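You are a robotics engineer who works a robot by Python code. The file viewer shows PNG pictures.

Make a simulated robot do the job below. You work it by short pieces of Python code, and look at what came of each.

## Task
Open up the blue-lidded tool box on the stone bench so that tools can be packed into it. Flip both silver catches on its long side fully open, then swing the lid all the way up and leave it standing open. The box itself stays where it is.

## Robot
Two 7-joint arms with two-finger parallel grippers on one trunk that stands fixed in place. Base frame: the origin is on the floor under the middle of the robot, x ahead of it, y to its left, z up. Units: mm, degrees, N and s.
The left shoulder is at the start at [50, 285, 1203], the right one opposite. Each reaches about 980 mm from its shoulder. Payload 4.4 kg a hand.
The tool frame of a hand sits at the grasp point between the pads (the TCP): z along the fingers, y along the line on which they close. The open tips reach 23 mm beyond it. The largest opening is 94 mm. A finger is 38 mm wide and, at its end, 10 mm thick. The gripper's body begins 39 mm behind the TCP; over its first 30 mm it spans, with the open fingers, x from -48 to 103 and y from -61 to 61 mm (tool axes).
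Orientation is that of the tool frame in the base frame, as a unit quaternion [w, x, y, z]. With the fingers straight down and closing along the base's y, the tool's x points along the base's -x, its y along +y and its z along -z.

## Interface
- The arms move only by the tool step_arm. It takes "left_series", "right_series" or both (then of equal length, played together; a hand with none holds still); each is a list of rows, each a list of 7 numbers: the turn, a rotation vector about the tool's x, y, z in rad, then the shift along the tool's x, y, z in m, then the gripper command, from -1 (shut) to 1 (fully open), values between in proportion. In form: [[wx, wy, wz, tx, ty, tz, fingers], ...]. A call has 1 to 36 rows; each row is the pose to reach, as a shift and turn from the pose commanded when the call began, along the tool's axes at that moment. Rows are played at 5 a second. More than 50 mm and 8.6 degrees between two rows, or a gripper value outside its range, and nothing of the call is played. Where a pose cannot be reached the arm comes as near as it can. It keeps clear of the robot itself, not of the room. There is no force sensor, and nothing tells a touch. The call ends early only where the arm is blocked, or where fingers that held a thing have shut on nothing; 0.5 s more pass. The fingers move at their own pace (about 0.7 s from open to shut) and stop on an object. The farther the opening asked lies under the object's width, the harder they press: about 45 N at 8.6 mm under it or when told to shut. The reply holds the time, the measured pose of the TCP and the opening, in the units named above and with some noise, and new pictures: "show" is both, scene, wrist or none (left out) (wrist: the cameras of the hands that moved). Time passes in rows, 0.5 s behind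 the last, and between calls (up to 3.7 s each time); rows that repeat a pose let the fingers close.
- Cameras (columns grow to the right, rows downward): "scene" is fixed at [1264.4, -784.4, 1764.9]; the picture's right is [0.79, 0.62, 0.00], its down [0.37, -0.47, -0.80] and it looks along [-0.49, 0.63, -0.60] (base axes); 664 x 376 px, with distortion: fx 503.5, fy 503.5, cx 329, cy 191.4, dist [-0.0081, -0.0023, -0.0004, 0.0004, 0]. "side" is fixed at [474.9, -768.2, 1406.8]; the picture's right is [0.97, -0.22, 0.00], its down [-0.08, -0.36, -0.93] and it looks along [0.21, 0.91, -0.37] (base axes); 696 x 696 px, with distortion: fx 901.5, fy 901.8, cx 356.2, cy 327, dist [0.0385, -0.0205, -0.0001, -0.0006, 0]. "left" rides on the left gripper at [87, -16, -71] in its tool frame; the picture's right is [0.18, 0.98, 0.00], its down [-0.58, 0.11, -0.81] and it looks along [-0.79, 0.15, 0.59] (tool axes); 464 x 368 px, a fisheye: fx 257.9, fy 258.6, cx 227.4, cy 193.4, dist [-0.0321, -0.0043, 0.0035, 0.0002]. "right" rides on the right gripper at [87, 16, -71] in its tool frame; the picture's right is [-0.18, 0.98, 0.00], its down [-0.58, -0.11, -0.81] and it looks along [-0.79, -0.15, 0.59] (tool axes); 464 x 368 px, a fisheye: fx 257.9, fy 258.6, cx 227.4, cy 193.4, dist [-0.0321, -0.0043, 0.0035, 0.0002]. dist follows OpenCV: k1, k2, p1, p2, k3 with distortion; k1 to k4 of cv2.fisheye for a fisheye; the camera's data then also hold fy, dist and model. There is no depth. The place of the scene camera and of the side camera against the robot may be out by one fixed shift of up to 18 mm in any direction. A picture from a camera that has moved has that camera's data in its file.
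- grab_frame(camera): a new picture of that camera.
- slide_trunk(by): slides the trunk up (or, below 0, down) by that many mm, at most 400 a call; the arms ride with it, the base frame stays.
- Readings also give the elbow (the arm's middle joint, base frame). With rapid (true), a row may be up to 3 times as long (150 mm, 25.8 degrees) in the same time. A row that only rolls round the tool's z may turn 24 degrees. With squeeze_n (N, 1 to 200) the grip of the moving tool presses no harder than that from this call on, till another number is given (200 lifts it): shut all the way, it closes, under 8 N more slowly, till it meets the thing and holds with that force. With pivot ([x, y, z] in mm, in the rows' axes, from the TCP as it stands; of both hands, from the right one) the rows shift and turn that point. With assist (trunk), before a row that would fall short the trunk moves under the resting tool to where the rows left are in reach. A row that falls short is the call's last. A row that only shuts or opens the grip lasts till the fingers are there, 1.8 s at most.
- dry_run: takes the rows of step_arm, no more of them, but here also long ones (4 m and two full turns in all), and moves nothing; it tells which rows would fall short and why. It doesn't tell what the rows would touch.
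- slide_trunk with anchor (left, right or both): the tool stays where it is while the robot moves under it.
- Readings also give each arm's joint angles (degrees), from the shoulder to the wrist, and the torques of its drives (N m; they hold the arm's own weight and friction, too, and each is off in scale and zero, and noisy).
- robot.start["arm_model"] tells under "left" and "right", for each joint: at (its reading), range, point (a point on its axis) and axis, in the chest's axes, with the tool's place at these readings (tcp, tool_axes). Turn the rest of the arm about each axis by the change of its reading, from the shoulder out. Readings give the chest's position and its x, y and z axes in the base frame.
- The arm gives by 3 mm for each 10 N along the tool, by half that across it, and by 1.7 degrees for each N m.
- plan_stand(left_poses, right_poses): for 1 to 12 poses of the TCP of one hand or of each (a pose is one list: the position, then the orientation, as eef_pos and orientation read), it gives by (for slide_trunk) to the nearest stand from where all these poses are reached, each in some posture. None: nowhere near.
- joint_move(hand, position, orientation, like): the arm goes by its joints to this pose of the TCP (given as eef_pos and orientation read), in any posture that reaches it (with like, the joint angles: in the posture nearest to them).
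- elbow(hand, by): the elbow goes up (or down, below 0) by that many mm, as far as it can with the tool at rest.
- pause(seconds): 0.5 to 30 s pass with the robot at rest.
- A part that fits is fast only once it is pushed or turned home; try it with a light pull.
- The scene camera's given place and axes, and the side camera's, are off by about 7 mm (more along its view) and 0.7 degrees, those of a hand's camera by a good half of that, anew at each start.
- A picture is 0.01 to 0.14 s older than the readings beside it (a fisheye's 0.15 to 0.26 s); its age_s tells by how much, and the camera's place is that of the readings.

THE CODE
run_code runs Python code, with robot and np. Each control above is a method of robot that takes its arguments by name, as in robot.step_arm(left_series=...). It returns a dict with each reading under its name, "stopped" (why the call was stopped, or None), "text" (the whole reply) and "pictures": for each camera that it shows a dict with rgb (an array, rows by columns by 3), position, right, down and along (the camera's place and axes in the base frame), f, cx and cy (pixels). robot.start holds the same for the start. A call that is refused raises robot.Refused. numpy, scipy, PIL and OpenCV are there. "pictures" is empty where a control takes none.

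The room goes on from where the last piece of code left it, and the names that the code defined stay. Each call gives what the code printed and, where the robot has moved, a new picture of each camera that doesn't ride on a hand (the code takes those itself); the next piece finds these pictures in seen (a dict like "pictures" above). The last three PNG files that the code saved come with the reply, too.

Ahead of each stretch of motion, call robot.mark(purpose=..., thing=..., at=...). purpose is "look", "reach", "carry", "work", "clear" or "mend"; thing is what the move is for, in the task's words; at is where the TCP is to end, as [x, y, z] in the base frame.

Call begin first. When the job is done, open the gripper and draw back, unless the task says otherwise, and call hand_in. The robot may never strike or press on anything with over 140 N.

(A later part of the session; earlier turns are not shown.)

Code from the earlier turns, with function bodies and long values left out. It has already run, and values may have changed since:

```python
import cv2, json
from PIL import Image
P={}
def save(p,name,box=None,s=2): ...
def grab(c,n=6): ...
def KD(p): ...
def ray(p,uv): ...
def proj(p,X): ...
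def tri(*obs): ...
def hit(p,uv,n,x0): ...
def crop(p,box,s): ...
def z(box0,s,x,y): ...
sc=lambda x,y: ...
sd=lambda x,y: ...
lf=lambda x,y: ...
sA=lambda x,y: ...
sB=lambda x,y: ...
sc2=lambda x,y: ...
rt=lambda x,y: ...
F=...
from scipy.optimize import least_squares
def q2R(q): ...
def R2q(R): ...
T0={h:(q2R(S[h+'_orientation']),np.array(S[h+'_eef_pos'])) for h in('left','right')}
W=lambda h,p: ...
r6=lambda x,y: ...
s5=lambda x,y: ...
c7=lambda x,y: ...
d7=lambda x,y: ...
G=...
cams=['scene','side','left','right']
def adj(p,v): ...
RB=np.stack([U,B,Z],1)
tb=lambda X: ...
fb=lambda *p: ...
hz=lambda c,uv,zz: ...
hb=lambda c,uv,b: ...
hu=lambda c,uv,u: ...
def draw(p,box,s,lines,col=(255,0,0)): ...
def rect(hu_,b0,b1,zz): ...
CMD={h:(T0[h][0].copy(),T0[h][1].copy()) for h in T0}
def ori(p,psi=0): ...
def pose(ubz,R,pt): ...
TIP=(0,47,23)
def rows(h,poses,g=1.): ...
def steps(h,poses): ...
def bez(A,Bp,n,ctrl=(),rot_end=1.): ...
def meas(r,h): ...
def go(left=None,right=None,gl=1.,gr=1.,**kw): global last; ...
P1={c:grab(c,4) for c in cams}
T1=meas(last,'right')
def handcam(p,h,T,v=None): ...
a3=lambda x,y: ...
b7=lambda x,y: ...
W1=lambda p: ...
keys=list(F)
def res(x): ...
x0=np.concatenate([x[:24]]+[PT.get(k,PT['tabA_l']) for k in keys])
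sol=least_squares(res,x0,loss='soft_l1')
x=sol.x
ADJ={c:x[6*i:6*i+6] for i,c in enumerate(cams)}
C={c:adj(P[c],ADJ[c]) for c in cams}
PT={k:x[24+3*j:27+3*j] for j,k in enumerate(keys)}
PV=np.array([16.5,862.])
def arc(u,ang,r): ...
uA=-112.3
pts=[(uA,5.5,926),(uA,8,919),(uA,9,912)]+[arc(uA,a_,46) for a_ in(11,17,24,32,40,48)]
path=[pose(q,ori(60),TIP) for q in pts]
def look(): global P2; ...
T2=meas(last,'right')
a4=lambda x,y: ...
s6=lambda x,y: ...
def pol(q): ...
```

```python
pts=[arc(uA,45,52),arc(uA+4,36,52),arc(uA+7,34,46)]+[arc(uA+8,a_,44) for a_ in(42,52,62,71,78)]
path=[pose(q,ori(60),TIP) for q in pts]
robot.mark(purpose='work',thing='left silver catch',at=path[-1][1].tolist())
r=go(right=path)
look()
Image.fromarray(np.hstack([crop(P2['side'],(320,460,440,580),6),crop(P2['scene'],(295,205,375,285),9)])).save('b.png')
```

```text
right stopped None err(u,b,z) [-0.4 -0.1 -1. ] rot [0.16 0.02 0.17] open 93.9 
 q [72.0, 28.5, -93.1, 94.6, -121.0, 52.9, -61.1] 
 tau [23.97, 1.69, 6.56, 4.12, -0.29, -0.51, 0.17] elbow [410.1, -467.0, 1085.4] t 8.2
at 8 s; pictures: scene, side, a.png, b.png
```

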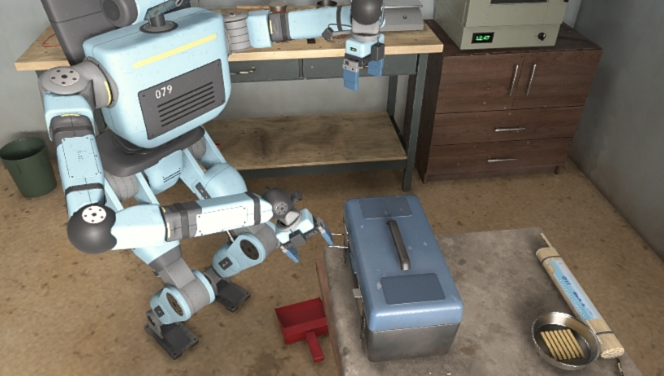

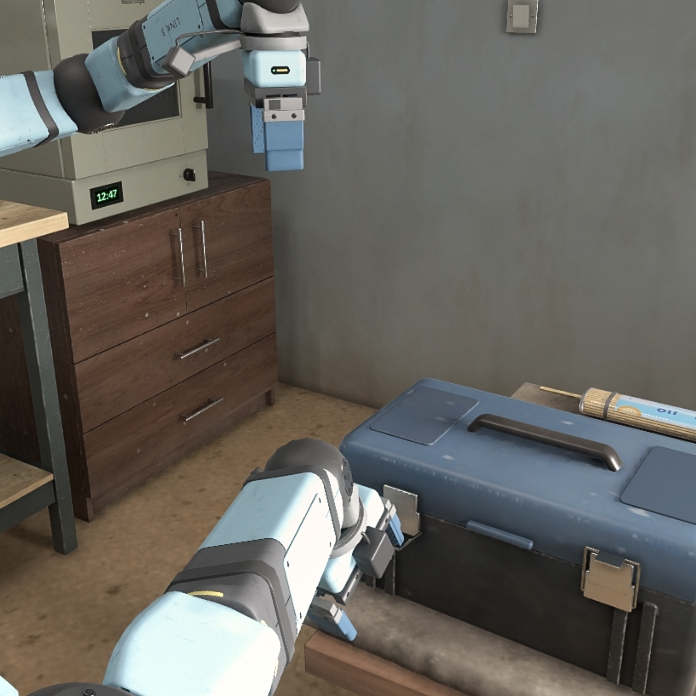

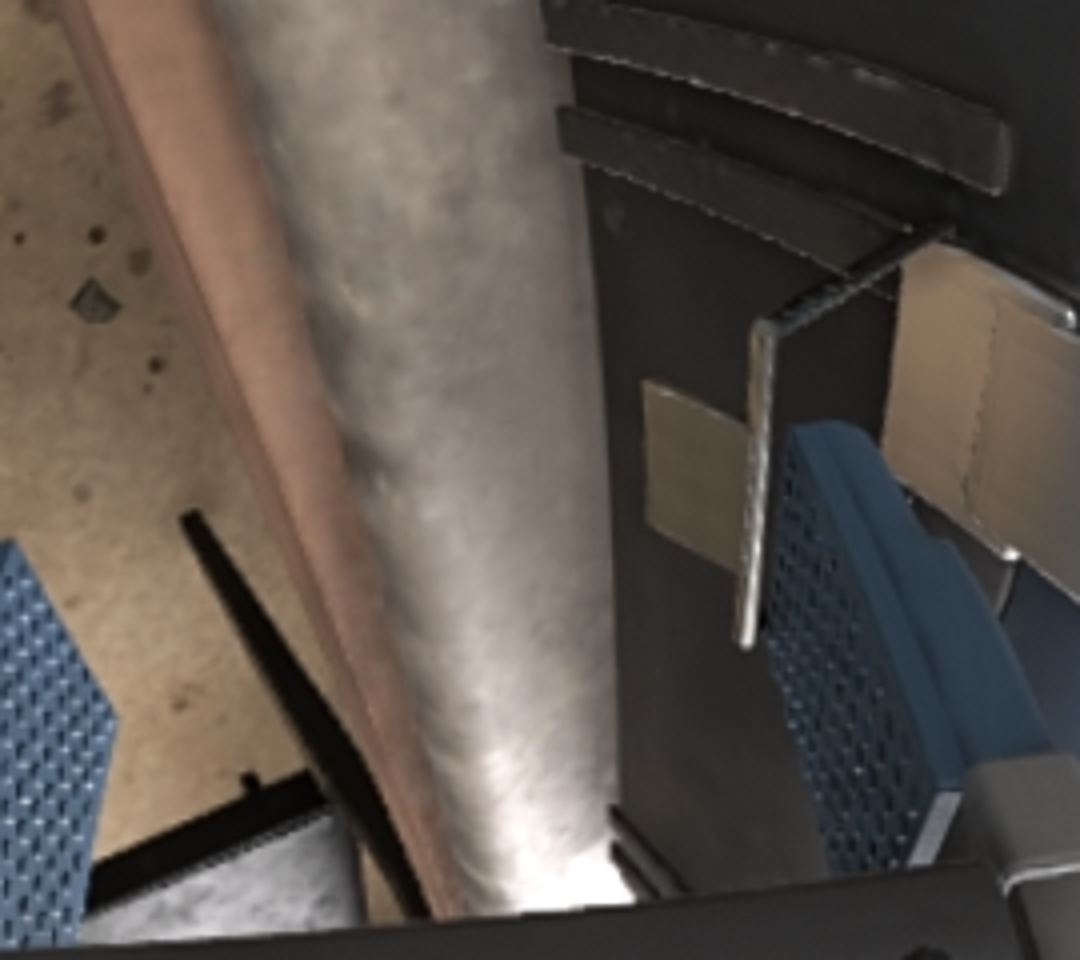

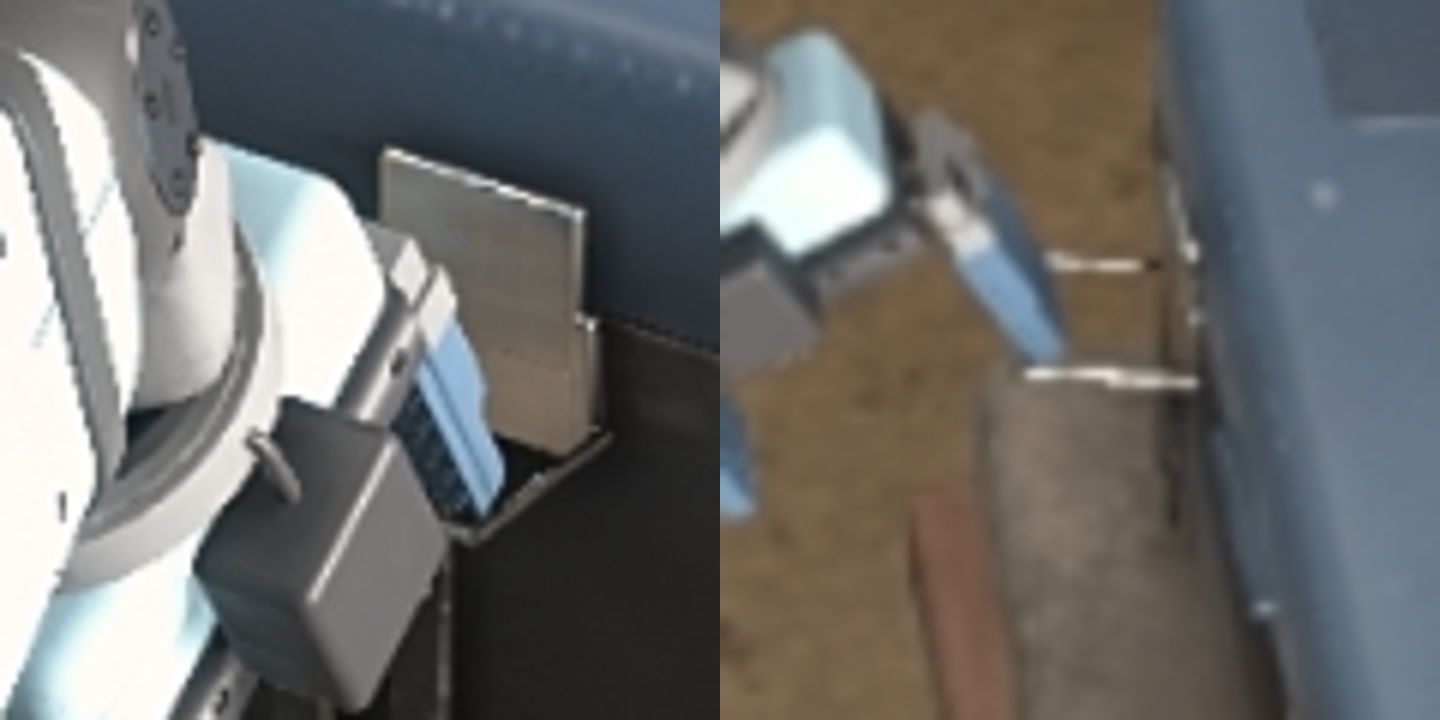

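```python
T2=meas(last,'right');C['r2']=handcam(P2['right'],'right',T2)
s6=lambda x,y:z((320,460),6,x,y); s9=lambda x,y:z((295,205),9,x-720,y)
def shift(c,uv,img,w=7):
    g0=cv2.cvtColor(P[c]['rgb'],cv2.COLOR_RGB2GRAY);g1=cv2.cvtColor(img,cv2.COLOR_RGB2GRAY)
    x,y=int(round(uv[0])),int(round(uv[1]));m=10
    t=cv2.resize(g0[y-w:y+w+1,x-w:x+w+1],None,fx=8,fy=8,interpolation=cv2.INTER_CUBIC);s=cv2.resize(g1[y-w-m:y+w+m+1,x-w-m:x+w+m+1],None,fx=8,fy=8,interpolation=cv2.INTER_CUBIC)
    R=cv2.matchTemplate(s,t,cv2.TM_CCOEFF_NORMED);_,mx,_,l=cv2.minMaxLoc(R)
    return np.array(l)/8-m,round(mx,2)
def boxmove():
    for k in('spot1','spot5','spot2','p1_fl'):
        o=[]
        for c in('side','scene'):
            d,q=shift(c,F[k][c],P2[c]['rgb']);o.append(((hz(c,np.array(F[k][c])+d,941)-hz(c,F[k][c],941)).round(1)[:2],q))
        print(k,tb(PT[k]),o)
boxmove()
print('corner',pol(hu('r2',a4(763,326),-136)),pol(hu('r2',a4(746,642),-87)),pol(hu('scene',s9(1028,374),-87)),pol(tb(tri((C['r2'],a4(746,642)),(C['scene'],s9(1028,374)),(C['side'],s6(466,538)))[0])))
print('pivot',hu('r2',a4(950,228),-136),hu('scene',s9(1197,383),-87),tb(tri((C['scene'],s9(1197,383)),(C['side'],s6(608,433)))[0]))
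print('tab',pol(hu('r2',a4(644,379),-123)),pol(hu('r2',a4(646,524),-99.5)))
for t in [(0,47,23),(0,55,23)]: print(pol(tb(T2[0]@np.array(t)+T2[1])))
```

```text
spot1 [-74.6  49.2 940.7] [(array([0.1, 1.9]), 1.0), (array([0.2, 1.8]), 0.98)]
spot5 [122.4  53.1 940.9] [(array([-0.7,  1.1]), 0.99), (array([0.1, 1.1]), 1.0)]
spot2 [  3.9 188.6 941.3] [(array([0.8, 1.5]), 0.99), (array([0.6, 1.4]), 0.99)]
p1_fl [-179.3   59.9  940.4] [(array([0.1, 2.1]), 0.99), (array([0.2, 2. ]), 1.0)]
corner (array([-136. ,  -25.3,  865.6]), 85.1, 42.0) (array([-87. , -26.8, 867.6]), 82.6, 43.7) (array([-87. , -29.1, 870.4]), 79.6, 46.4) (array([-88.6, -28.4, 868.9]), 81.3, 45.4)
pivot [-136.    19.9  860.1] [-87.   20.2 861.5] [-86.9  20.2 862. ]
tab (array([-123. ,  -30.4,  850.2]), 104.1, 48.4) (array([-99.5, -31.2, 850.6]), 103.4, 49.0)
(array([-104.6,  -26.7,  870. ]), 79.5, 43.9)
(array([-104.6,  -19.7,  874. ]), 71.7, 38.1)
at 8 s; pictures: none, as the robot has not moved
```

```python
PV=np.array([20.,861.5])
robot.mark(purpose='work',thing='left silver catch',at=pose(arc(uA+8,112,47),ori(60),TIP)[1].tolist())
a0=78
for a1 in(92,102,112):
    path=[pose(arc(uA+8,a_,47),ori(60),TIP) for a_ in((a0+a1)/2,a1)];a0=a1
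    r=go(right=path)
    e=RB.T@(meas(r,'right')[1]-path[-1][1])
    if r['stopped'] or e[2]>0.3: break
look()
Image.fromarray(np.hstack([crop(P2['side'],(320,480,440,600),6),crop(P2['scene'],(295,205,375,285),9)])).save('b.png')
boxmove()
```

```text
right stopped None err(u,b,z) [-0.4  0.3 -0.1] rot [0.16 0.02 0.17] open 93.9 
 q [71.1, 28.2, -93.4, 93.8, -121.7, 52.0, -61.2] 
 tau [23.26, 1.33, 6.32, 3.64, -0.45, -0.57, 0.21] elbow [409.6, -467.4, 1076.3] t 9.0
right stopped None err(u,b,z) [ 0.2 -0.6 -1.1] rot [0.16 0.02 0.17] open 93.9 
 q [70.5, 28.0, -93.6, 93.2, -122.2, 51.5, -61.3] 
 tau [23.56, 1.26, 6.6, 3.73, -0.43, -0.56, 0.28] elbow [408.3, -463.3, 1074.5] t 9.6
right stopped None err(u,b,z) [-0.6  0.6 -0.2] rot [0.16 0.02 0.17] open 93.9 
 q [70.0, 27.4, -93.8, 92.0, -122.5, 50.9, -61.6] 
 tau [23.99, 1.83, 5.81, 4.91, -0.34, -0.54, 0.18] elbow [406.5, -462.2, 1067.4] t 10.3
spot1 [-74.6  49.2 940.7] [(array([0.1, 1.9]), 1.0), (array([0.2, 1.8]), 0.98)]
spot5 [122.4  53.1 940.9] [(array([-0.7,  1.1]), 0.99), (array([0.1, 1.1]), 1.0)]
spot2 [  3.9 188.6 941.3] [(array([0.8, 1.5]), 0.99), (array([0.7, 1.7]), 0.99)]
p1_fl [-179.3   59.9  940.4] [(array([0.1, 2.1]), 0.99), (array([0.2, 2. ]), 1.0)]
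at 10 s; pictures: scene, side, a.png, b.png
```

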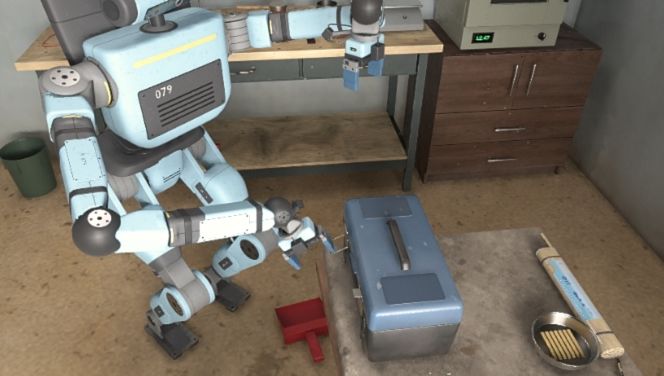

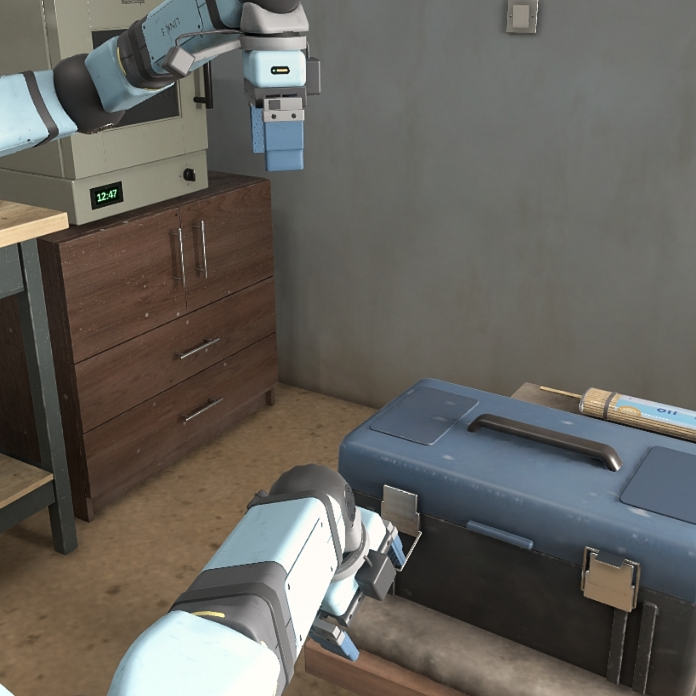

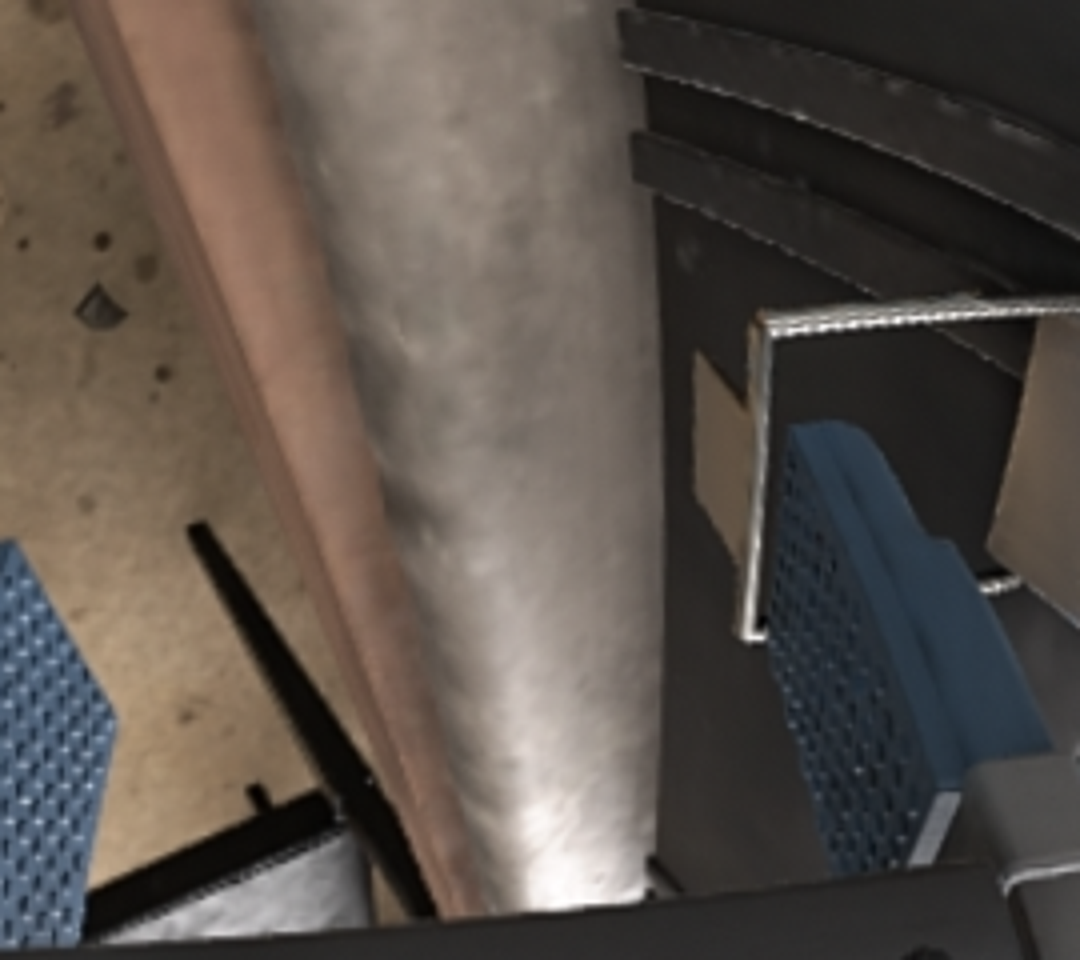

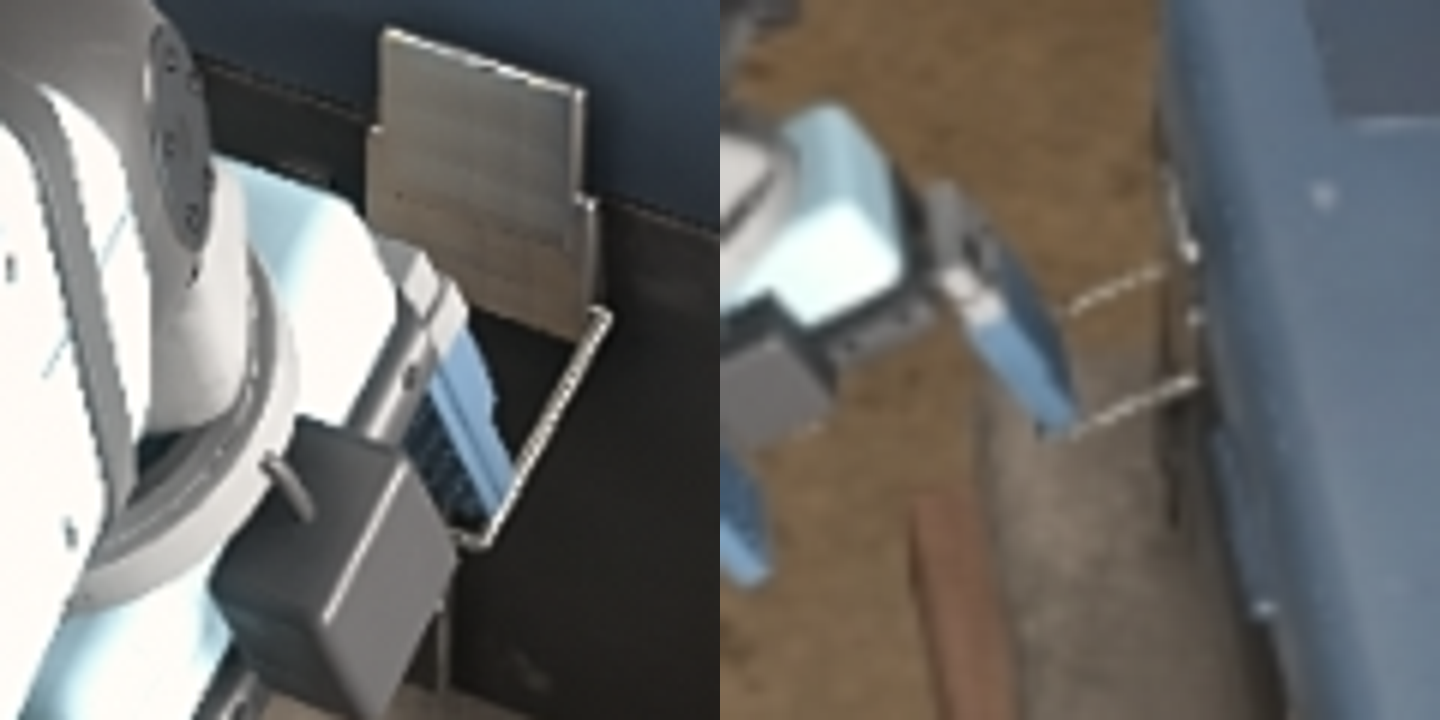

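```python
print('bench edge',hz('left',lf(300,275),755),hz('left',lf(420,110),730))
def bs(k='spot1'):
    return shift('side',F[k]['side'],grab('side',2)['rgb'])[0]
robot.mark(purpose='work',thing='left silver catch',at=pose(arc(uA+8,148,47),ori(60),TIP)[1].tolist())
d0=bs()
for a1 in(122,131,140,148):
    path=[pose(arc(uA+8,a_,47.5),ori(60),TIP) for a_ in((a0+a1)/2,a1)];a0=a1
    r=go(right=path)
    e=RB.T@(meas(r,'right')[1]-path[-1][1]);t=np.radians(a1);et=e[1]*-np.cos(t)+e[2]*-np.sin(t);d=bs()-d0
    print(a1,'tangent err',round(et,1),'box px',d)
    if r['stopped'] or et<-0.8 or np.abs(d).max()>0.4: break
def look():
    global P2
    P2={c:grab(c,3) for c in cams}
    Image.fromarray(crop(P2['right'],(194,0,464,240),4)).save('a.png')
look()
Image.fromarray(np.hstack([crop(P2['side'],(320,500,440,620),6),crop(P2['scene'],(295,205,375,285),9)])).save('b.png')
boxmove()
```

```text
bench edge [ 45.4 -35.  755. ] [-52.9 -47.2 730. ]
right stopped None err(u,b,z) [ 0.  -2.2  1.8] rot [-0.21  0.1  -0.03] open 93.8 
 q [69.5, 27.1, -93.8, 91.3, -123.1, 50.2, -61.5] 
 tau [21.55, 1.51, 5.11, 3.61, -0.27, -0.61, 0.23] elbow [408.4, -459.0, 1065.8] t 11.0
122 tangent err -2.7 box px [0.125 0.   ]
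spot1 [-74.6  49.2 940.7] [(array([0. , 1.8]), 1.0), (array([0.2, 1.8]), 0.98)]
spot5 [122.4  53.1 940.9] [(array([0.9, 1.1]), 0.99), (array([0.1, 1.1]), 1.0)]
spot2 [  3.9 188.6 941.3] [(array([0.8, 1.5]), 0.99), (array([0.7, 1.7]), 0.99)]
p1_fl [-179.3   59.9  940.4] [(array([0.1, 2.1]), 0.99), (array([-0.3,  2.1]), 1.0)]
at 11 s; pictures: scene, side, a.png, b.png
```

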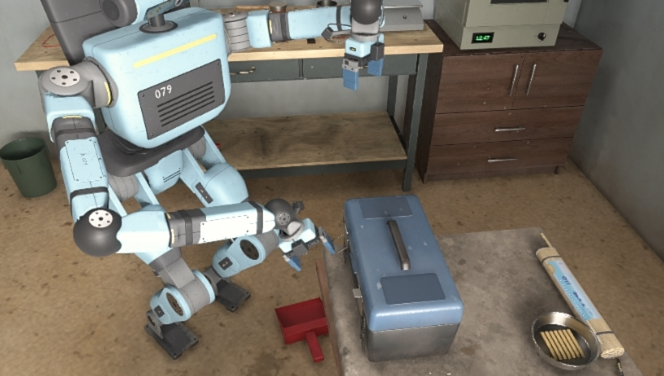

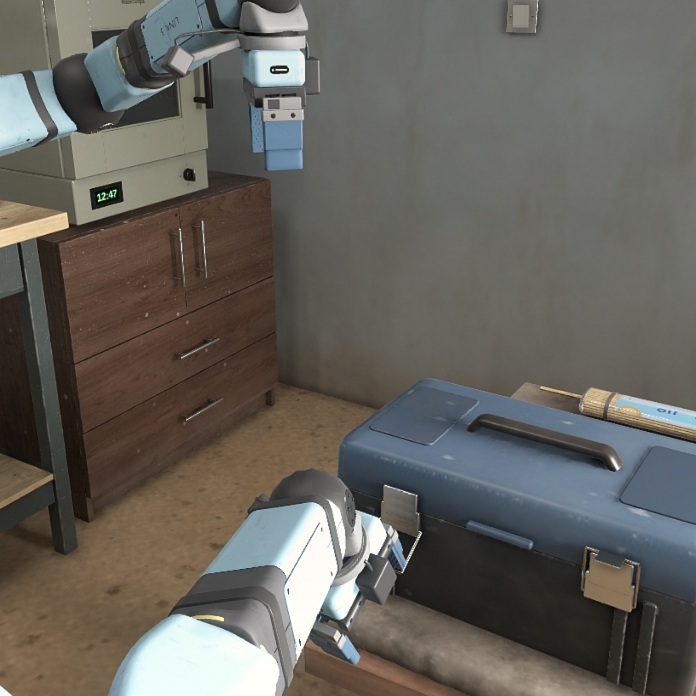

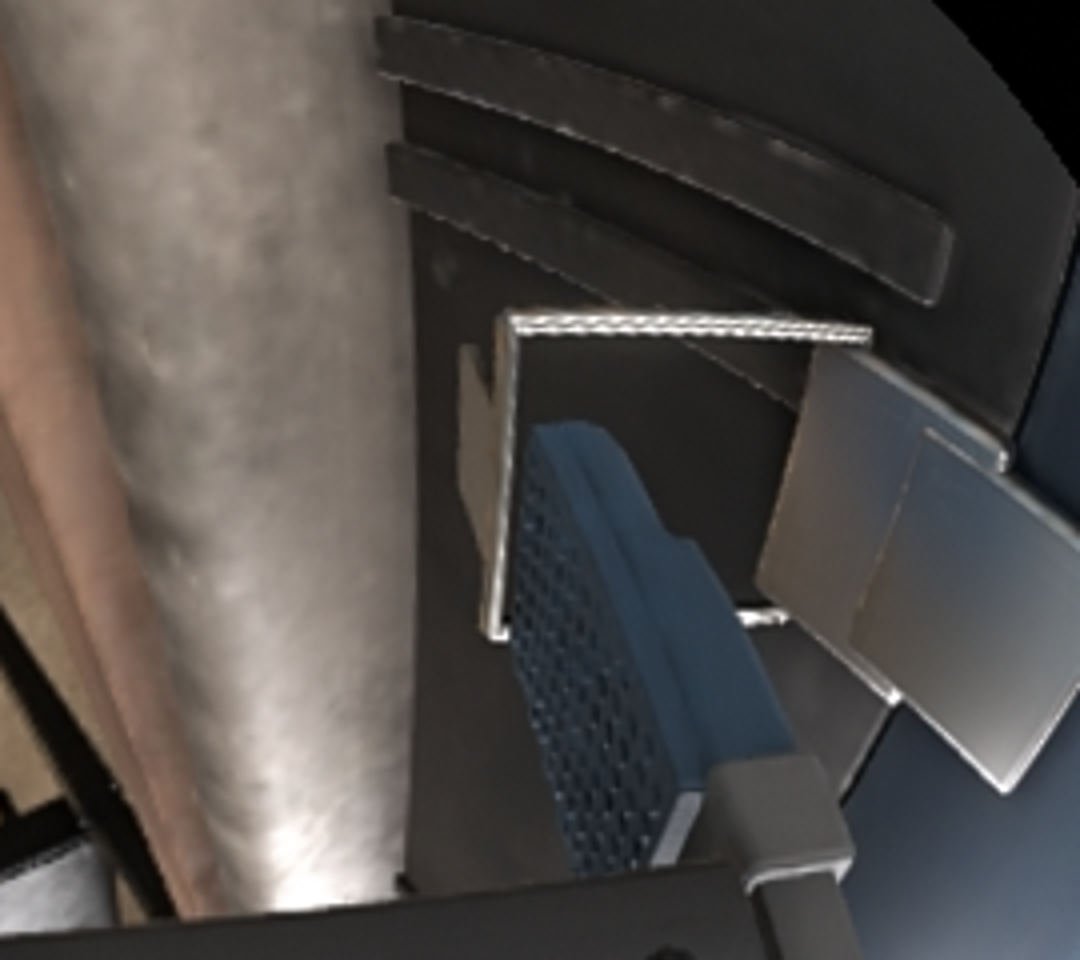

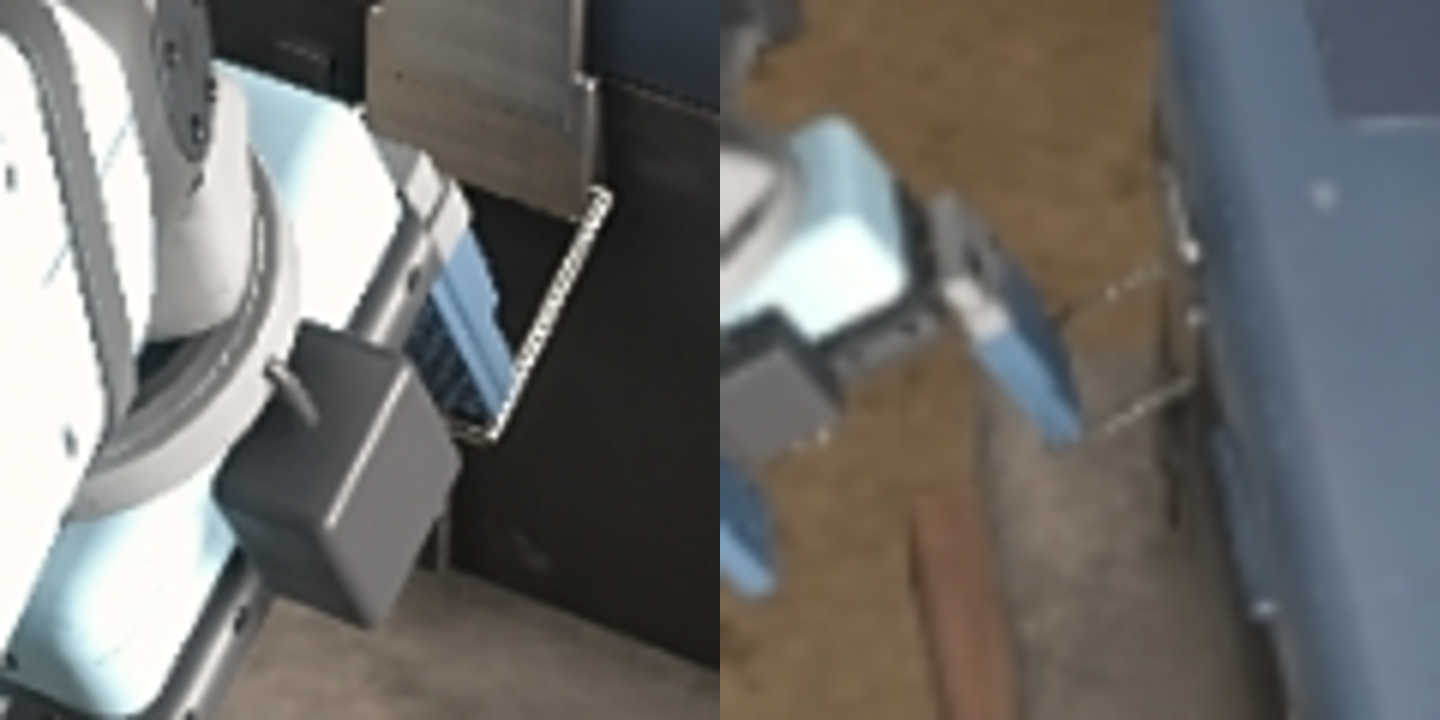

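```python
uB=112.4
HB=pose((uB+3,8,921),ori(60),TIP)
cur=CMD['right']
path=bez(cur,HB,13,[cur[1]+RB@[10,-35,70],HB[1]+RB@[-25,-25,45]])
print(steps('right',path));print([tuple(tb(R@np.array(TIP)+p).tolist()) for R,p in path])
robot.mark(purpose='reach',thing='right silver catch',at=HB[1].tolist())
r=go(right=path)
look()
T2=meas(last,'right');C['r2']=handcam(P2['right'],'right',T2)
Image.fromarray(draw(C['r2'],(230,20,380,200),6,[[(100.5,1.1,911.2),(124,1.1,911.2),(124,17.5,911.2),(100.5,17.5,911.2),(100.5,1.1,911.2)]])).save('a.png')
Image.fromarray(crop(P2['left'],(20,0,240,180),5)).save('b.png')
```

```text
(np.float64(31.2), np.float64(0.0))
[(-103.5, -22.2, 840.4), (-99.4, -26.8, 851.5), (-89.0, -31.4, 867.0), (-71.4, -34.0, 883.8), (-48.1, -34.0, 899.6), (-21.1, -31.7, 913.4), (7.7, -27.3, 924.5), (36.5, -21.4, 932.2), (63.5, -14.4, 936.2), (86.8, -6.8, 935.9), (104.0, 0.5, 931.2), (113.1, 6.0, 924.4), (115.4, 8.0, 921.0)]
right stopped None err(u,b,z) [ 2.2 -1.3 -1.9] rot [0.18 0.06 0.03] open 93.9 
 q [76.0, 27.1, -85.7, 62.5, -94.1, 53.1, -101.8] 
 tau [27.66, 1.8, 5.71, 1.8, -0.07, -0.53, 0.25] elbow [423.1, -460.8, 1112.0] t 14.1
at 14 s; pictures: scene, side, a.png, b.png
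```

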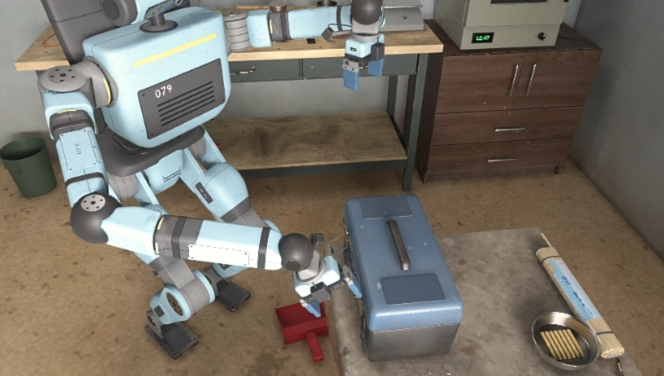

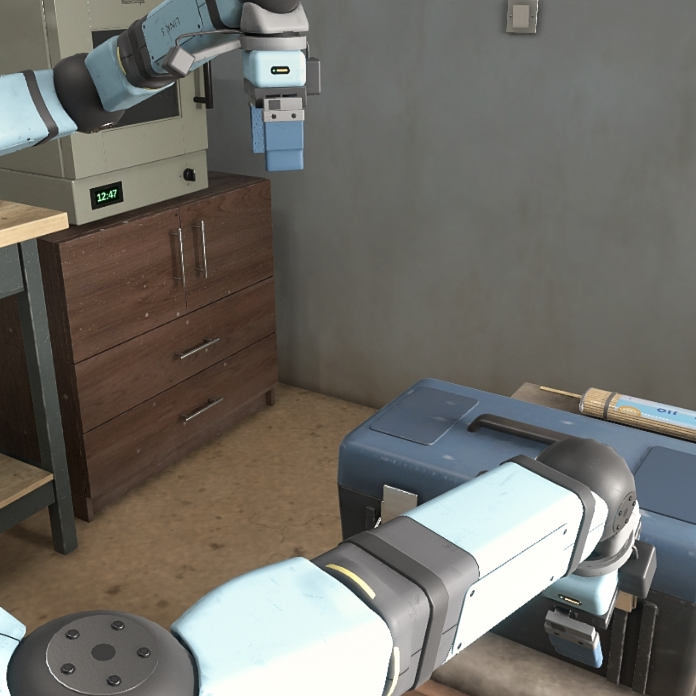

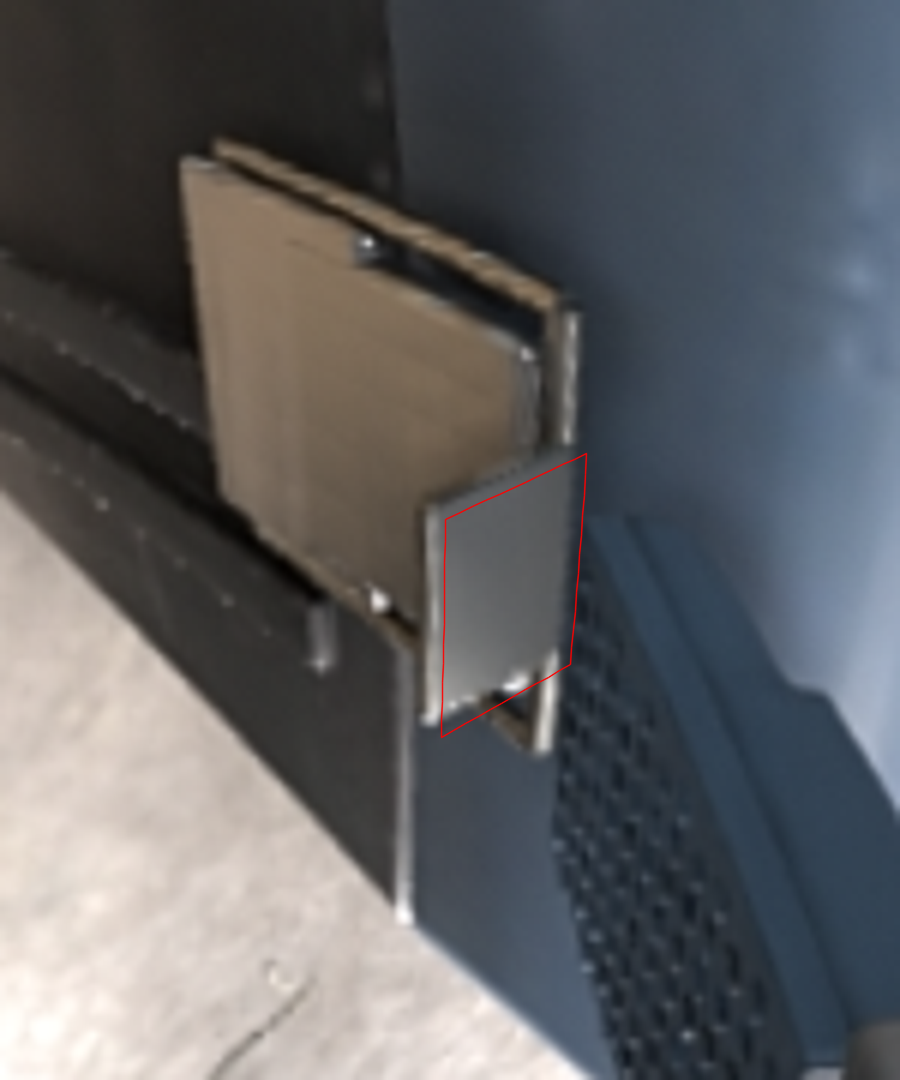

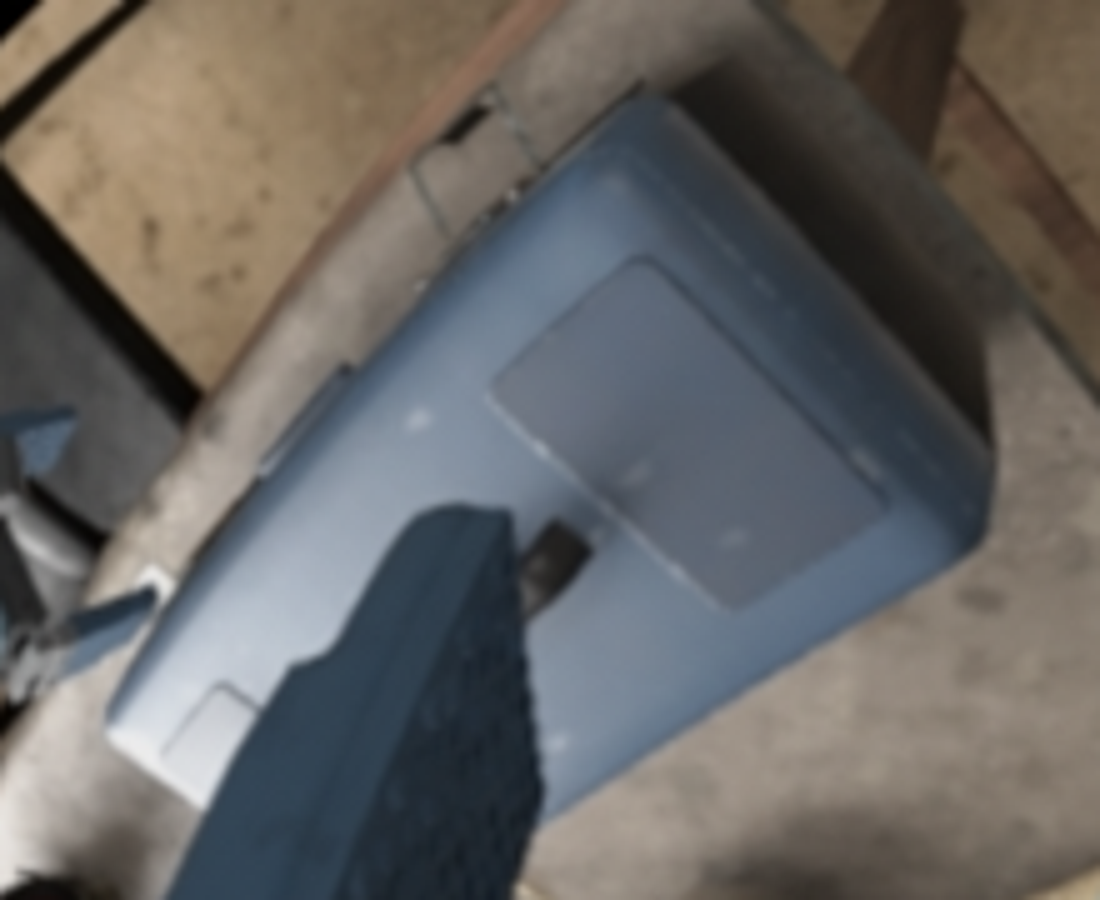

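```python
PV=np.array([18.5,861.2])
pts=[(uB+3,9.5,913)]+[arc(uB+3,a_,r_) for a_,r_ in[(12.5,47),(18,47),(25,47.3),(33,48),(41,49),(49,50)]]
pts+=[arc(uB+4,47,54),arc(uB+6,35,54),arc(uB+7,30,49)]+[arc(uB+7,a_,r_) for a_,r_ in[(38,45.5),(54,45.5),(71,46),(88,47),(103,47),(114,47.3),(121,47.5)]]
path=[pose(q,ori(60),TIP) for q in pts]
robot.mark(purpose='work',thing='right silver catch',at=path[-1][1].tolist())
r=go(right=path)
look()
Image.fromarray(crop(P2['scene'],(290,190,410,350),6)).save('b.png')
boxmove()
```

```text
right stopped None err(u,b,z) [ 1.3 -1.4 -0.2] rot [-0.09  0.09 -0.18] open 93.8 
 q [69.6, 28.8, -86.4, 61.9, -95.5, 46.8, -104.6] 
 tau [25.61, 2.49, 5.3, 2.09, -0.26, -0.68, 0.25] elbow [402.7, -469.1, 1072.0] t 17.8
spot1 [-74.6  49.2 940.7] [(array([0.1, 1.9]), 1.0), (array([0.2, 2.2]), 0.98)]
spot5 [122.4  53.1 940.9] [(array([-0.6,  1.1]), 0.99), (array([0.1, 1.1]), 1.0)]
spot2 [  3.9 188.6 941.3] [(array([0.4, 1.7]), 0.99), (array([0.7, 1.7]), 0.99)]
p1_fl [-179.3   59.9  940.4] [(array([0.3, 2.2]), 0.98), (array([-0.3,  2.4]), 0.99)]
at 18 s; pictures: scene, side, a.png, b.png
```

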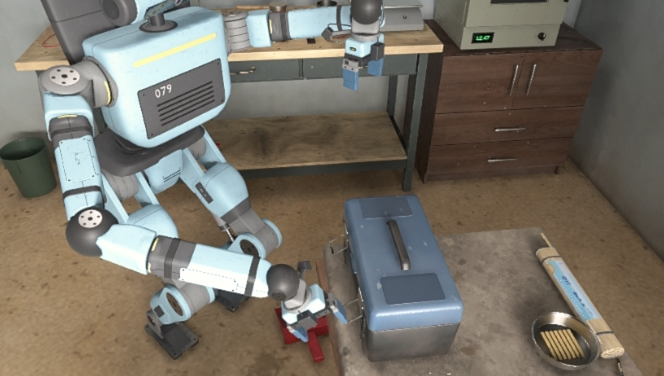

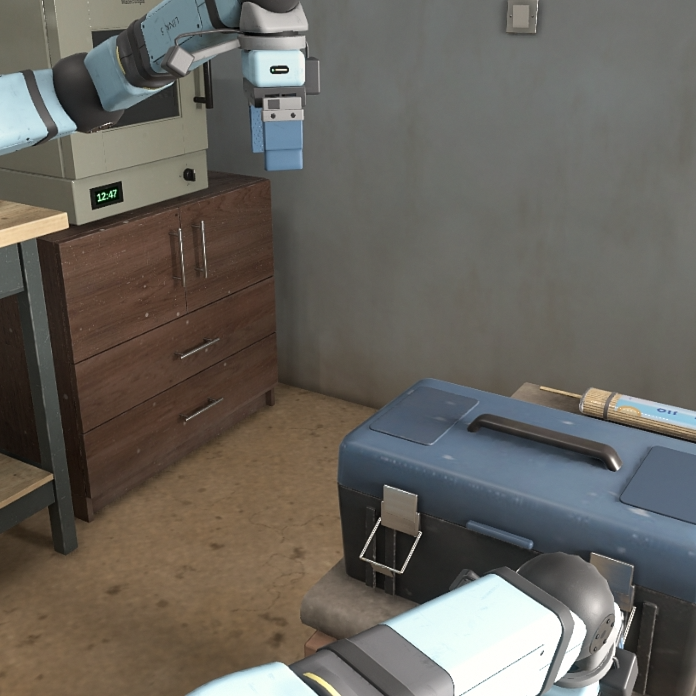

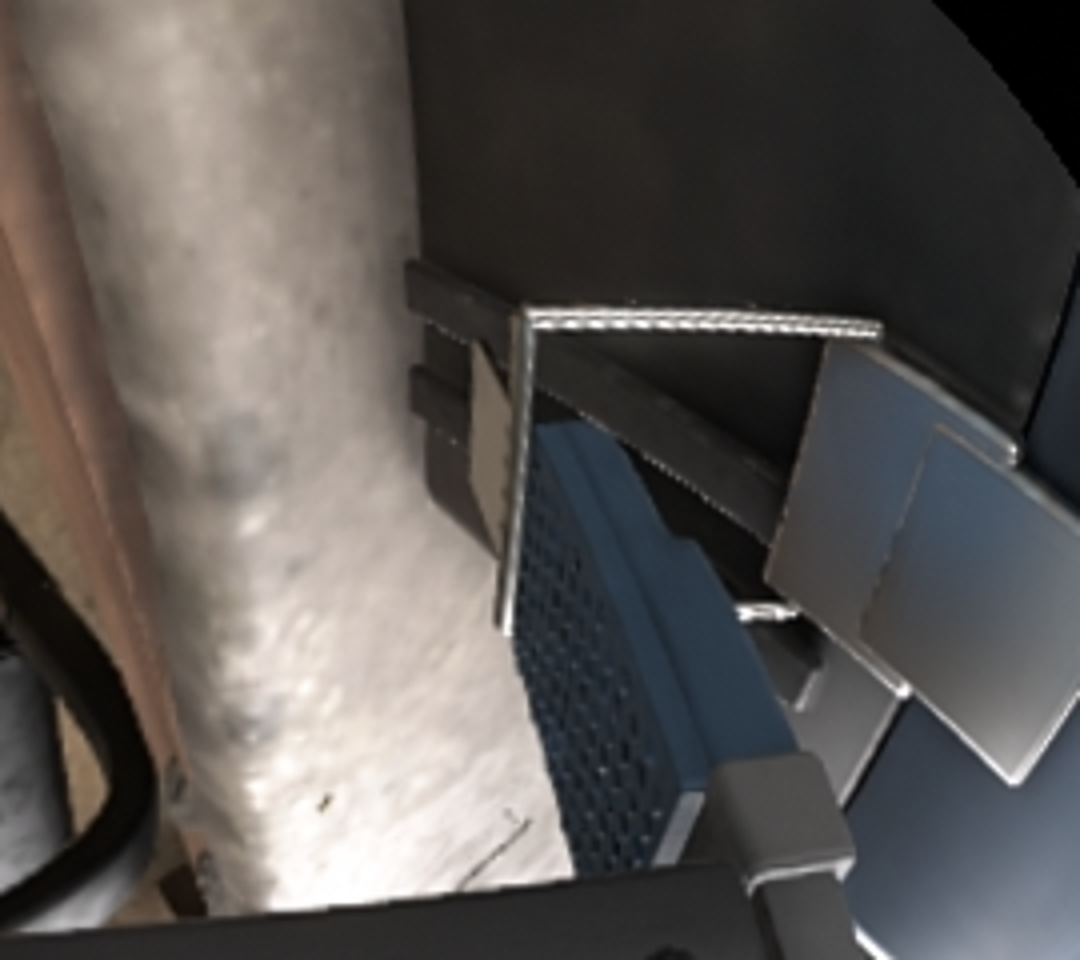

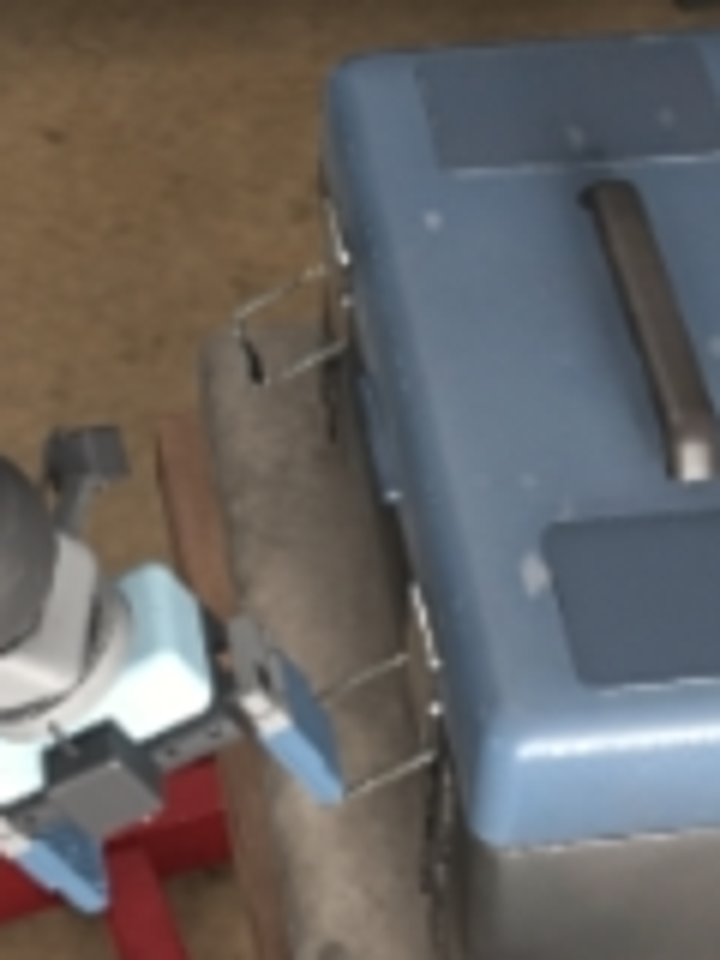

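```python
Image.fromarray(np.vstack([crop(P['side'],(455,505,545,560),14),crop(P['left'],(50,60,140,105),14)])).save('a.png')
for nm,c,uv in[('r1 low','r1',b7(489,800)),('r1 up','r1',b7(557,800)),('r1 seam','r1',b7(497,560)),('r1 seam2','r1',b7(512,560)),('left out','left',lf(296,411)),('side up','side',sd(540,513)),('side low','side',sd(535,540)),('scene out','scene',sc2(262,530))]:
    print(nm,[hb(c,uv,b).tolist() for b in(12,16,21)] if c in('r1','side') else [hz(c,uv,zz).tolist() for zz in(886,894)])
print('lid front',hz('left',lf(385,318),895),hz('left',lf(230,505),895))
print('rear seam corner',hu('scene',sc(797,765),197),hz('scene',sc(797,765),885),hz('left',lf(993,462),885))
HG=np.array([227.5,885.])
def lid(u,r,h,th):
    t=np.radians(th);return (u,HG[0]-r*np.cos(t)+h*np.sin(t),HG[1]+r*np.sin(t)+h*np.cos(t))
def Lp(th,u=-188,r=150,h=28,psi=85): return (ori(th,psi),fb(lid(u,r,h,th)))
for th0 in(25,45):
    pre=Lp(th0,-260)
    pl=bez(CMD['left'],pre,20)
    print(steps('left',pl),pre[1])
    print(robot.dry_run(left_series=rows('left',pl+[Lp(t) for t in np.linspace(th0,125,14)]))['text'])
LOW=(0,-47,23)
RP=pose((0,19,876),ori(15),LOW)
pr=bez(CMD['right'],RP,10)
print(robot.dry_run(right_series=rows('right',pr+[pose(lid(0,205,0,t),ori(15+t*.5),LOW) for t in range(0,120,10)]))['text'])
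```

```text
r1 low [[-11.9, 12.0, 892.6], [-2.9, 16.0, 887.5], [8.4, 21.0, 881.3]]
r1 up [[-26.5, 12.0, 905.6], [-18.1, 16.0, 901.2], [-7.7, 21.0, 895.7]]
r1 seam [[-57.6, 12.0, 893.8], [-50.8, 16.0, 888.8], [-42.2, 21.0, 882.6]]
r1 seam2 [[-59.8, 12.0, 896.4], [-53.0, 16.0, 891.5], [-44.6, 21.0, 885.5]]
left out [[3.3, 13.4, 886.0], [-3.4, 13.5, 894.0]]
side up [[3.3, 12.0, 900.9], [1.7, 16.0, 898.0], [-0.2, 21.0, 894.4]]
side low [[2.1, 12.0, 890.1], [0.6, 16.0, 887.2], [-1.4, 21.0, 883.5]]
scene out [[-6.3, 14.9, 886.0], [1.6, 13.4, 894.0]]
lid front [-65.6  16.6 895. ] [ 59.1  16.1 895. ]
rear seam corner [197.  220.5 881.4] [199.7 219.  885. ] [-196.   219.6  885. ]
(np.float64(20.7), np.float64(9.6)) [650.20254515 184.86337641 973.7693573 ]
left hand would fall short: row 14, 15, 16, 17, 18, 19, 20, 21, 22, 23, 24 (row 14: joint 5, 7 at its end (1 is at the shoulder); short by 6.0 mm and 4.0 degrees; another posture of the arm reaches the last pose; with assist the robot looks for a place from which the rows are in reach)
(np.float64(18.4), np.float64(8.7)) [ 676.96358778  211.62441903 1010.86500705]
left hand would fall short: row 19, 20, 21 (row 19: joint 5, 7 at its end (1 is at the shoulder); short by 6.0 mm and 3.0 degrees; another posture of the arm reaches the last pose; with assist the robot looks for a place from which the rows are in reach)
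right hand would fall short: row 19, 20, 21, 22 (row 19: the arm is stretched; short by 32.0 mm and 4.0 degrees; no clear posture reaches the last pose from here; with assist the robot looks for a place from which the rows are in reach)
at 18 s; pictures: scene, side, a.png
```

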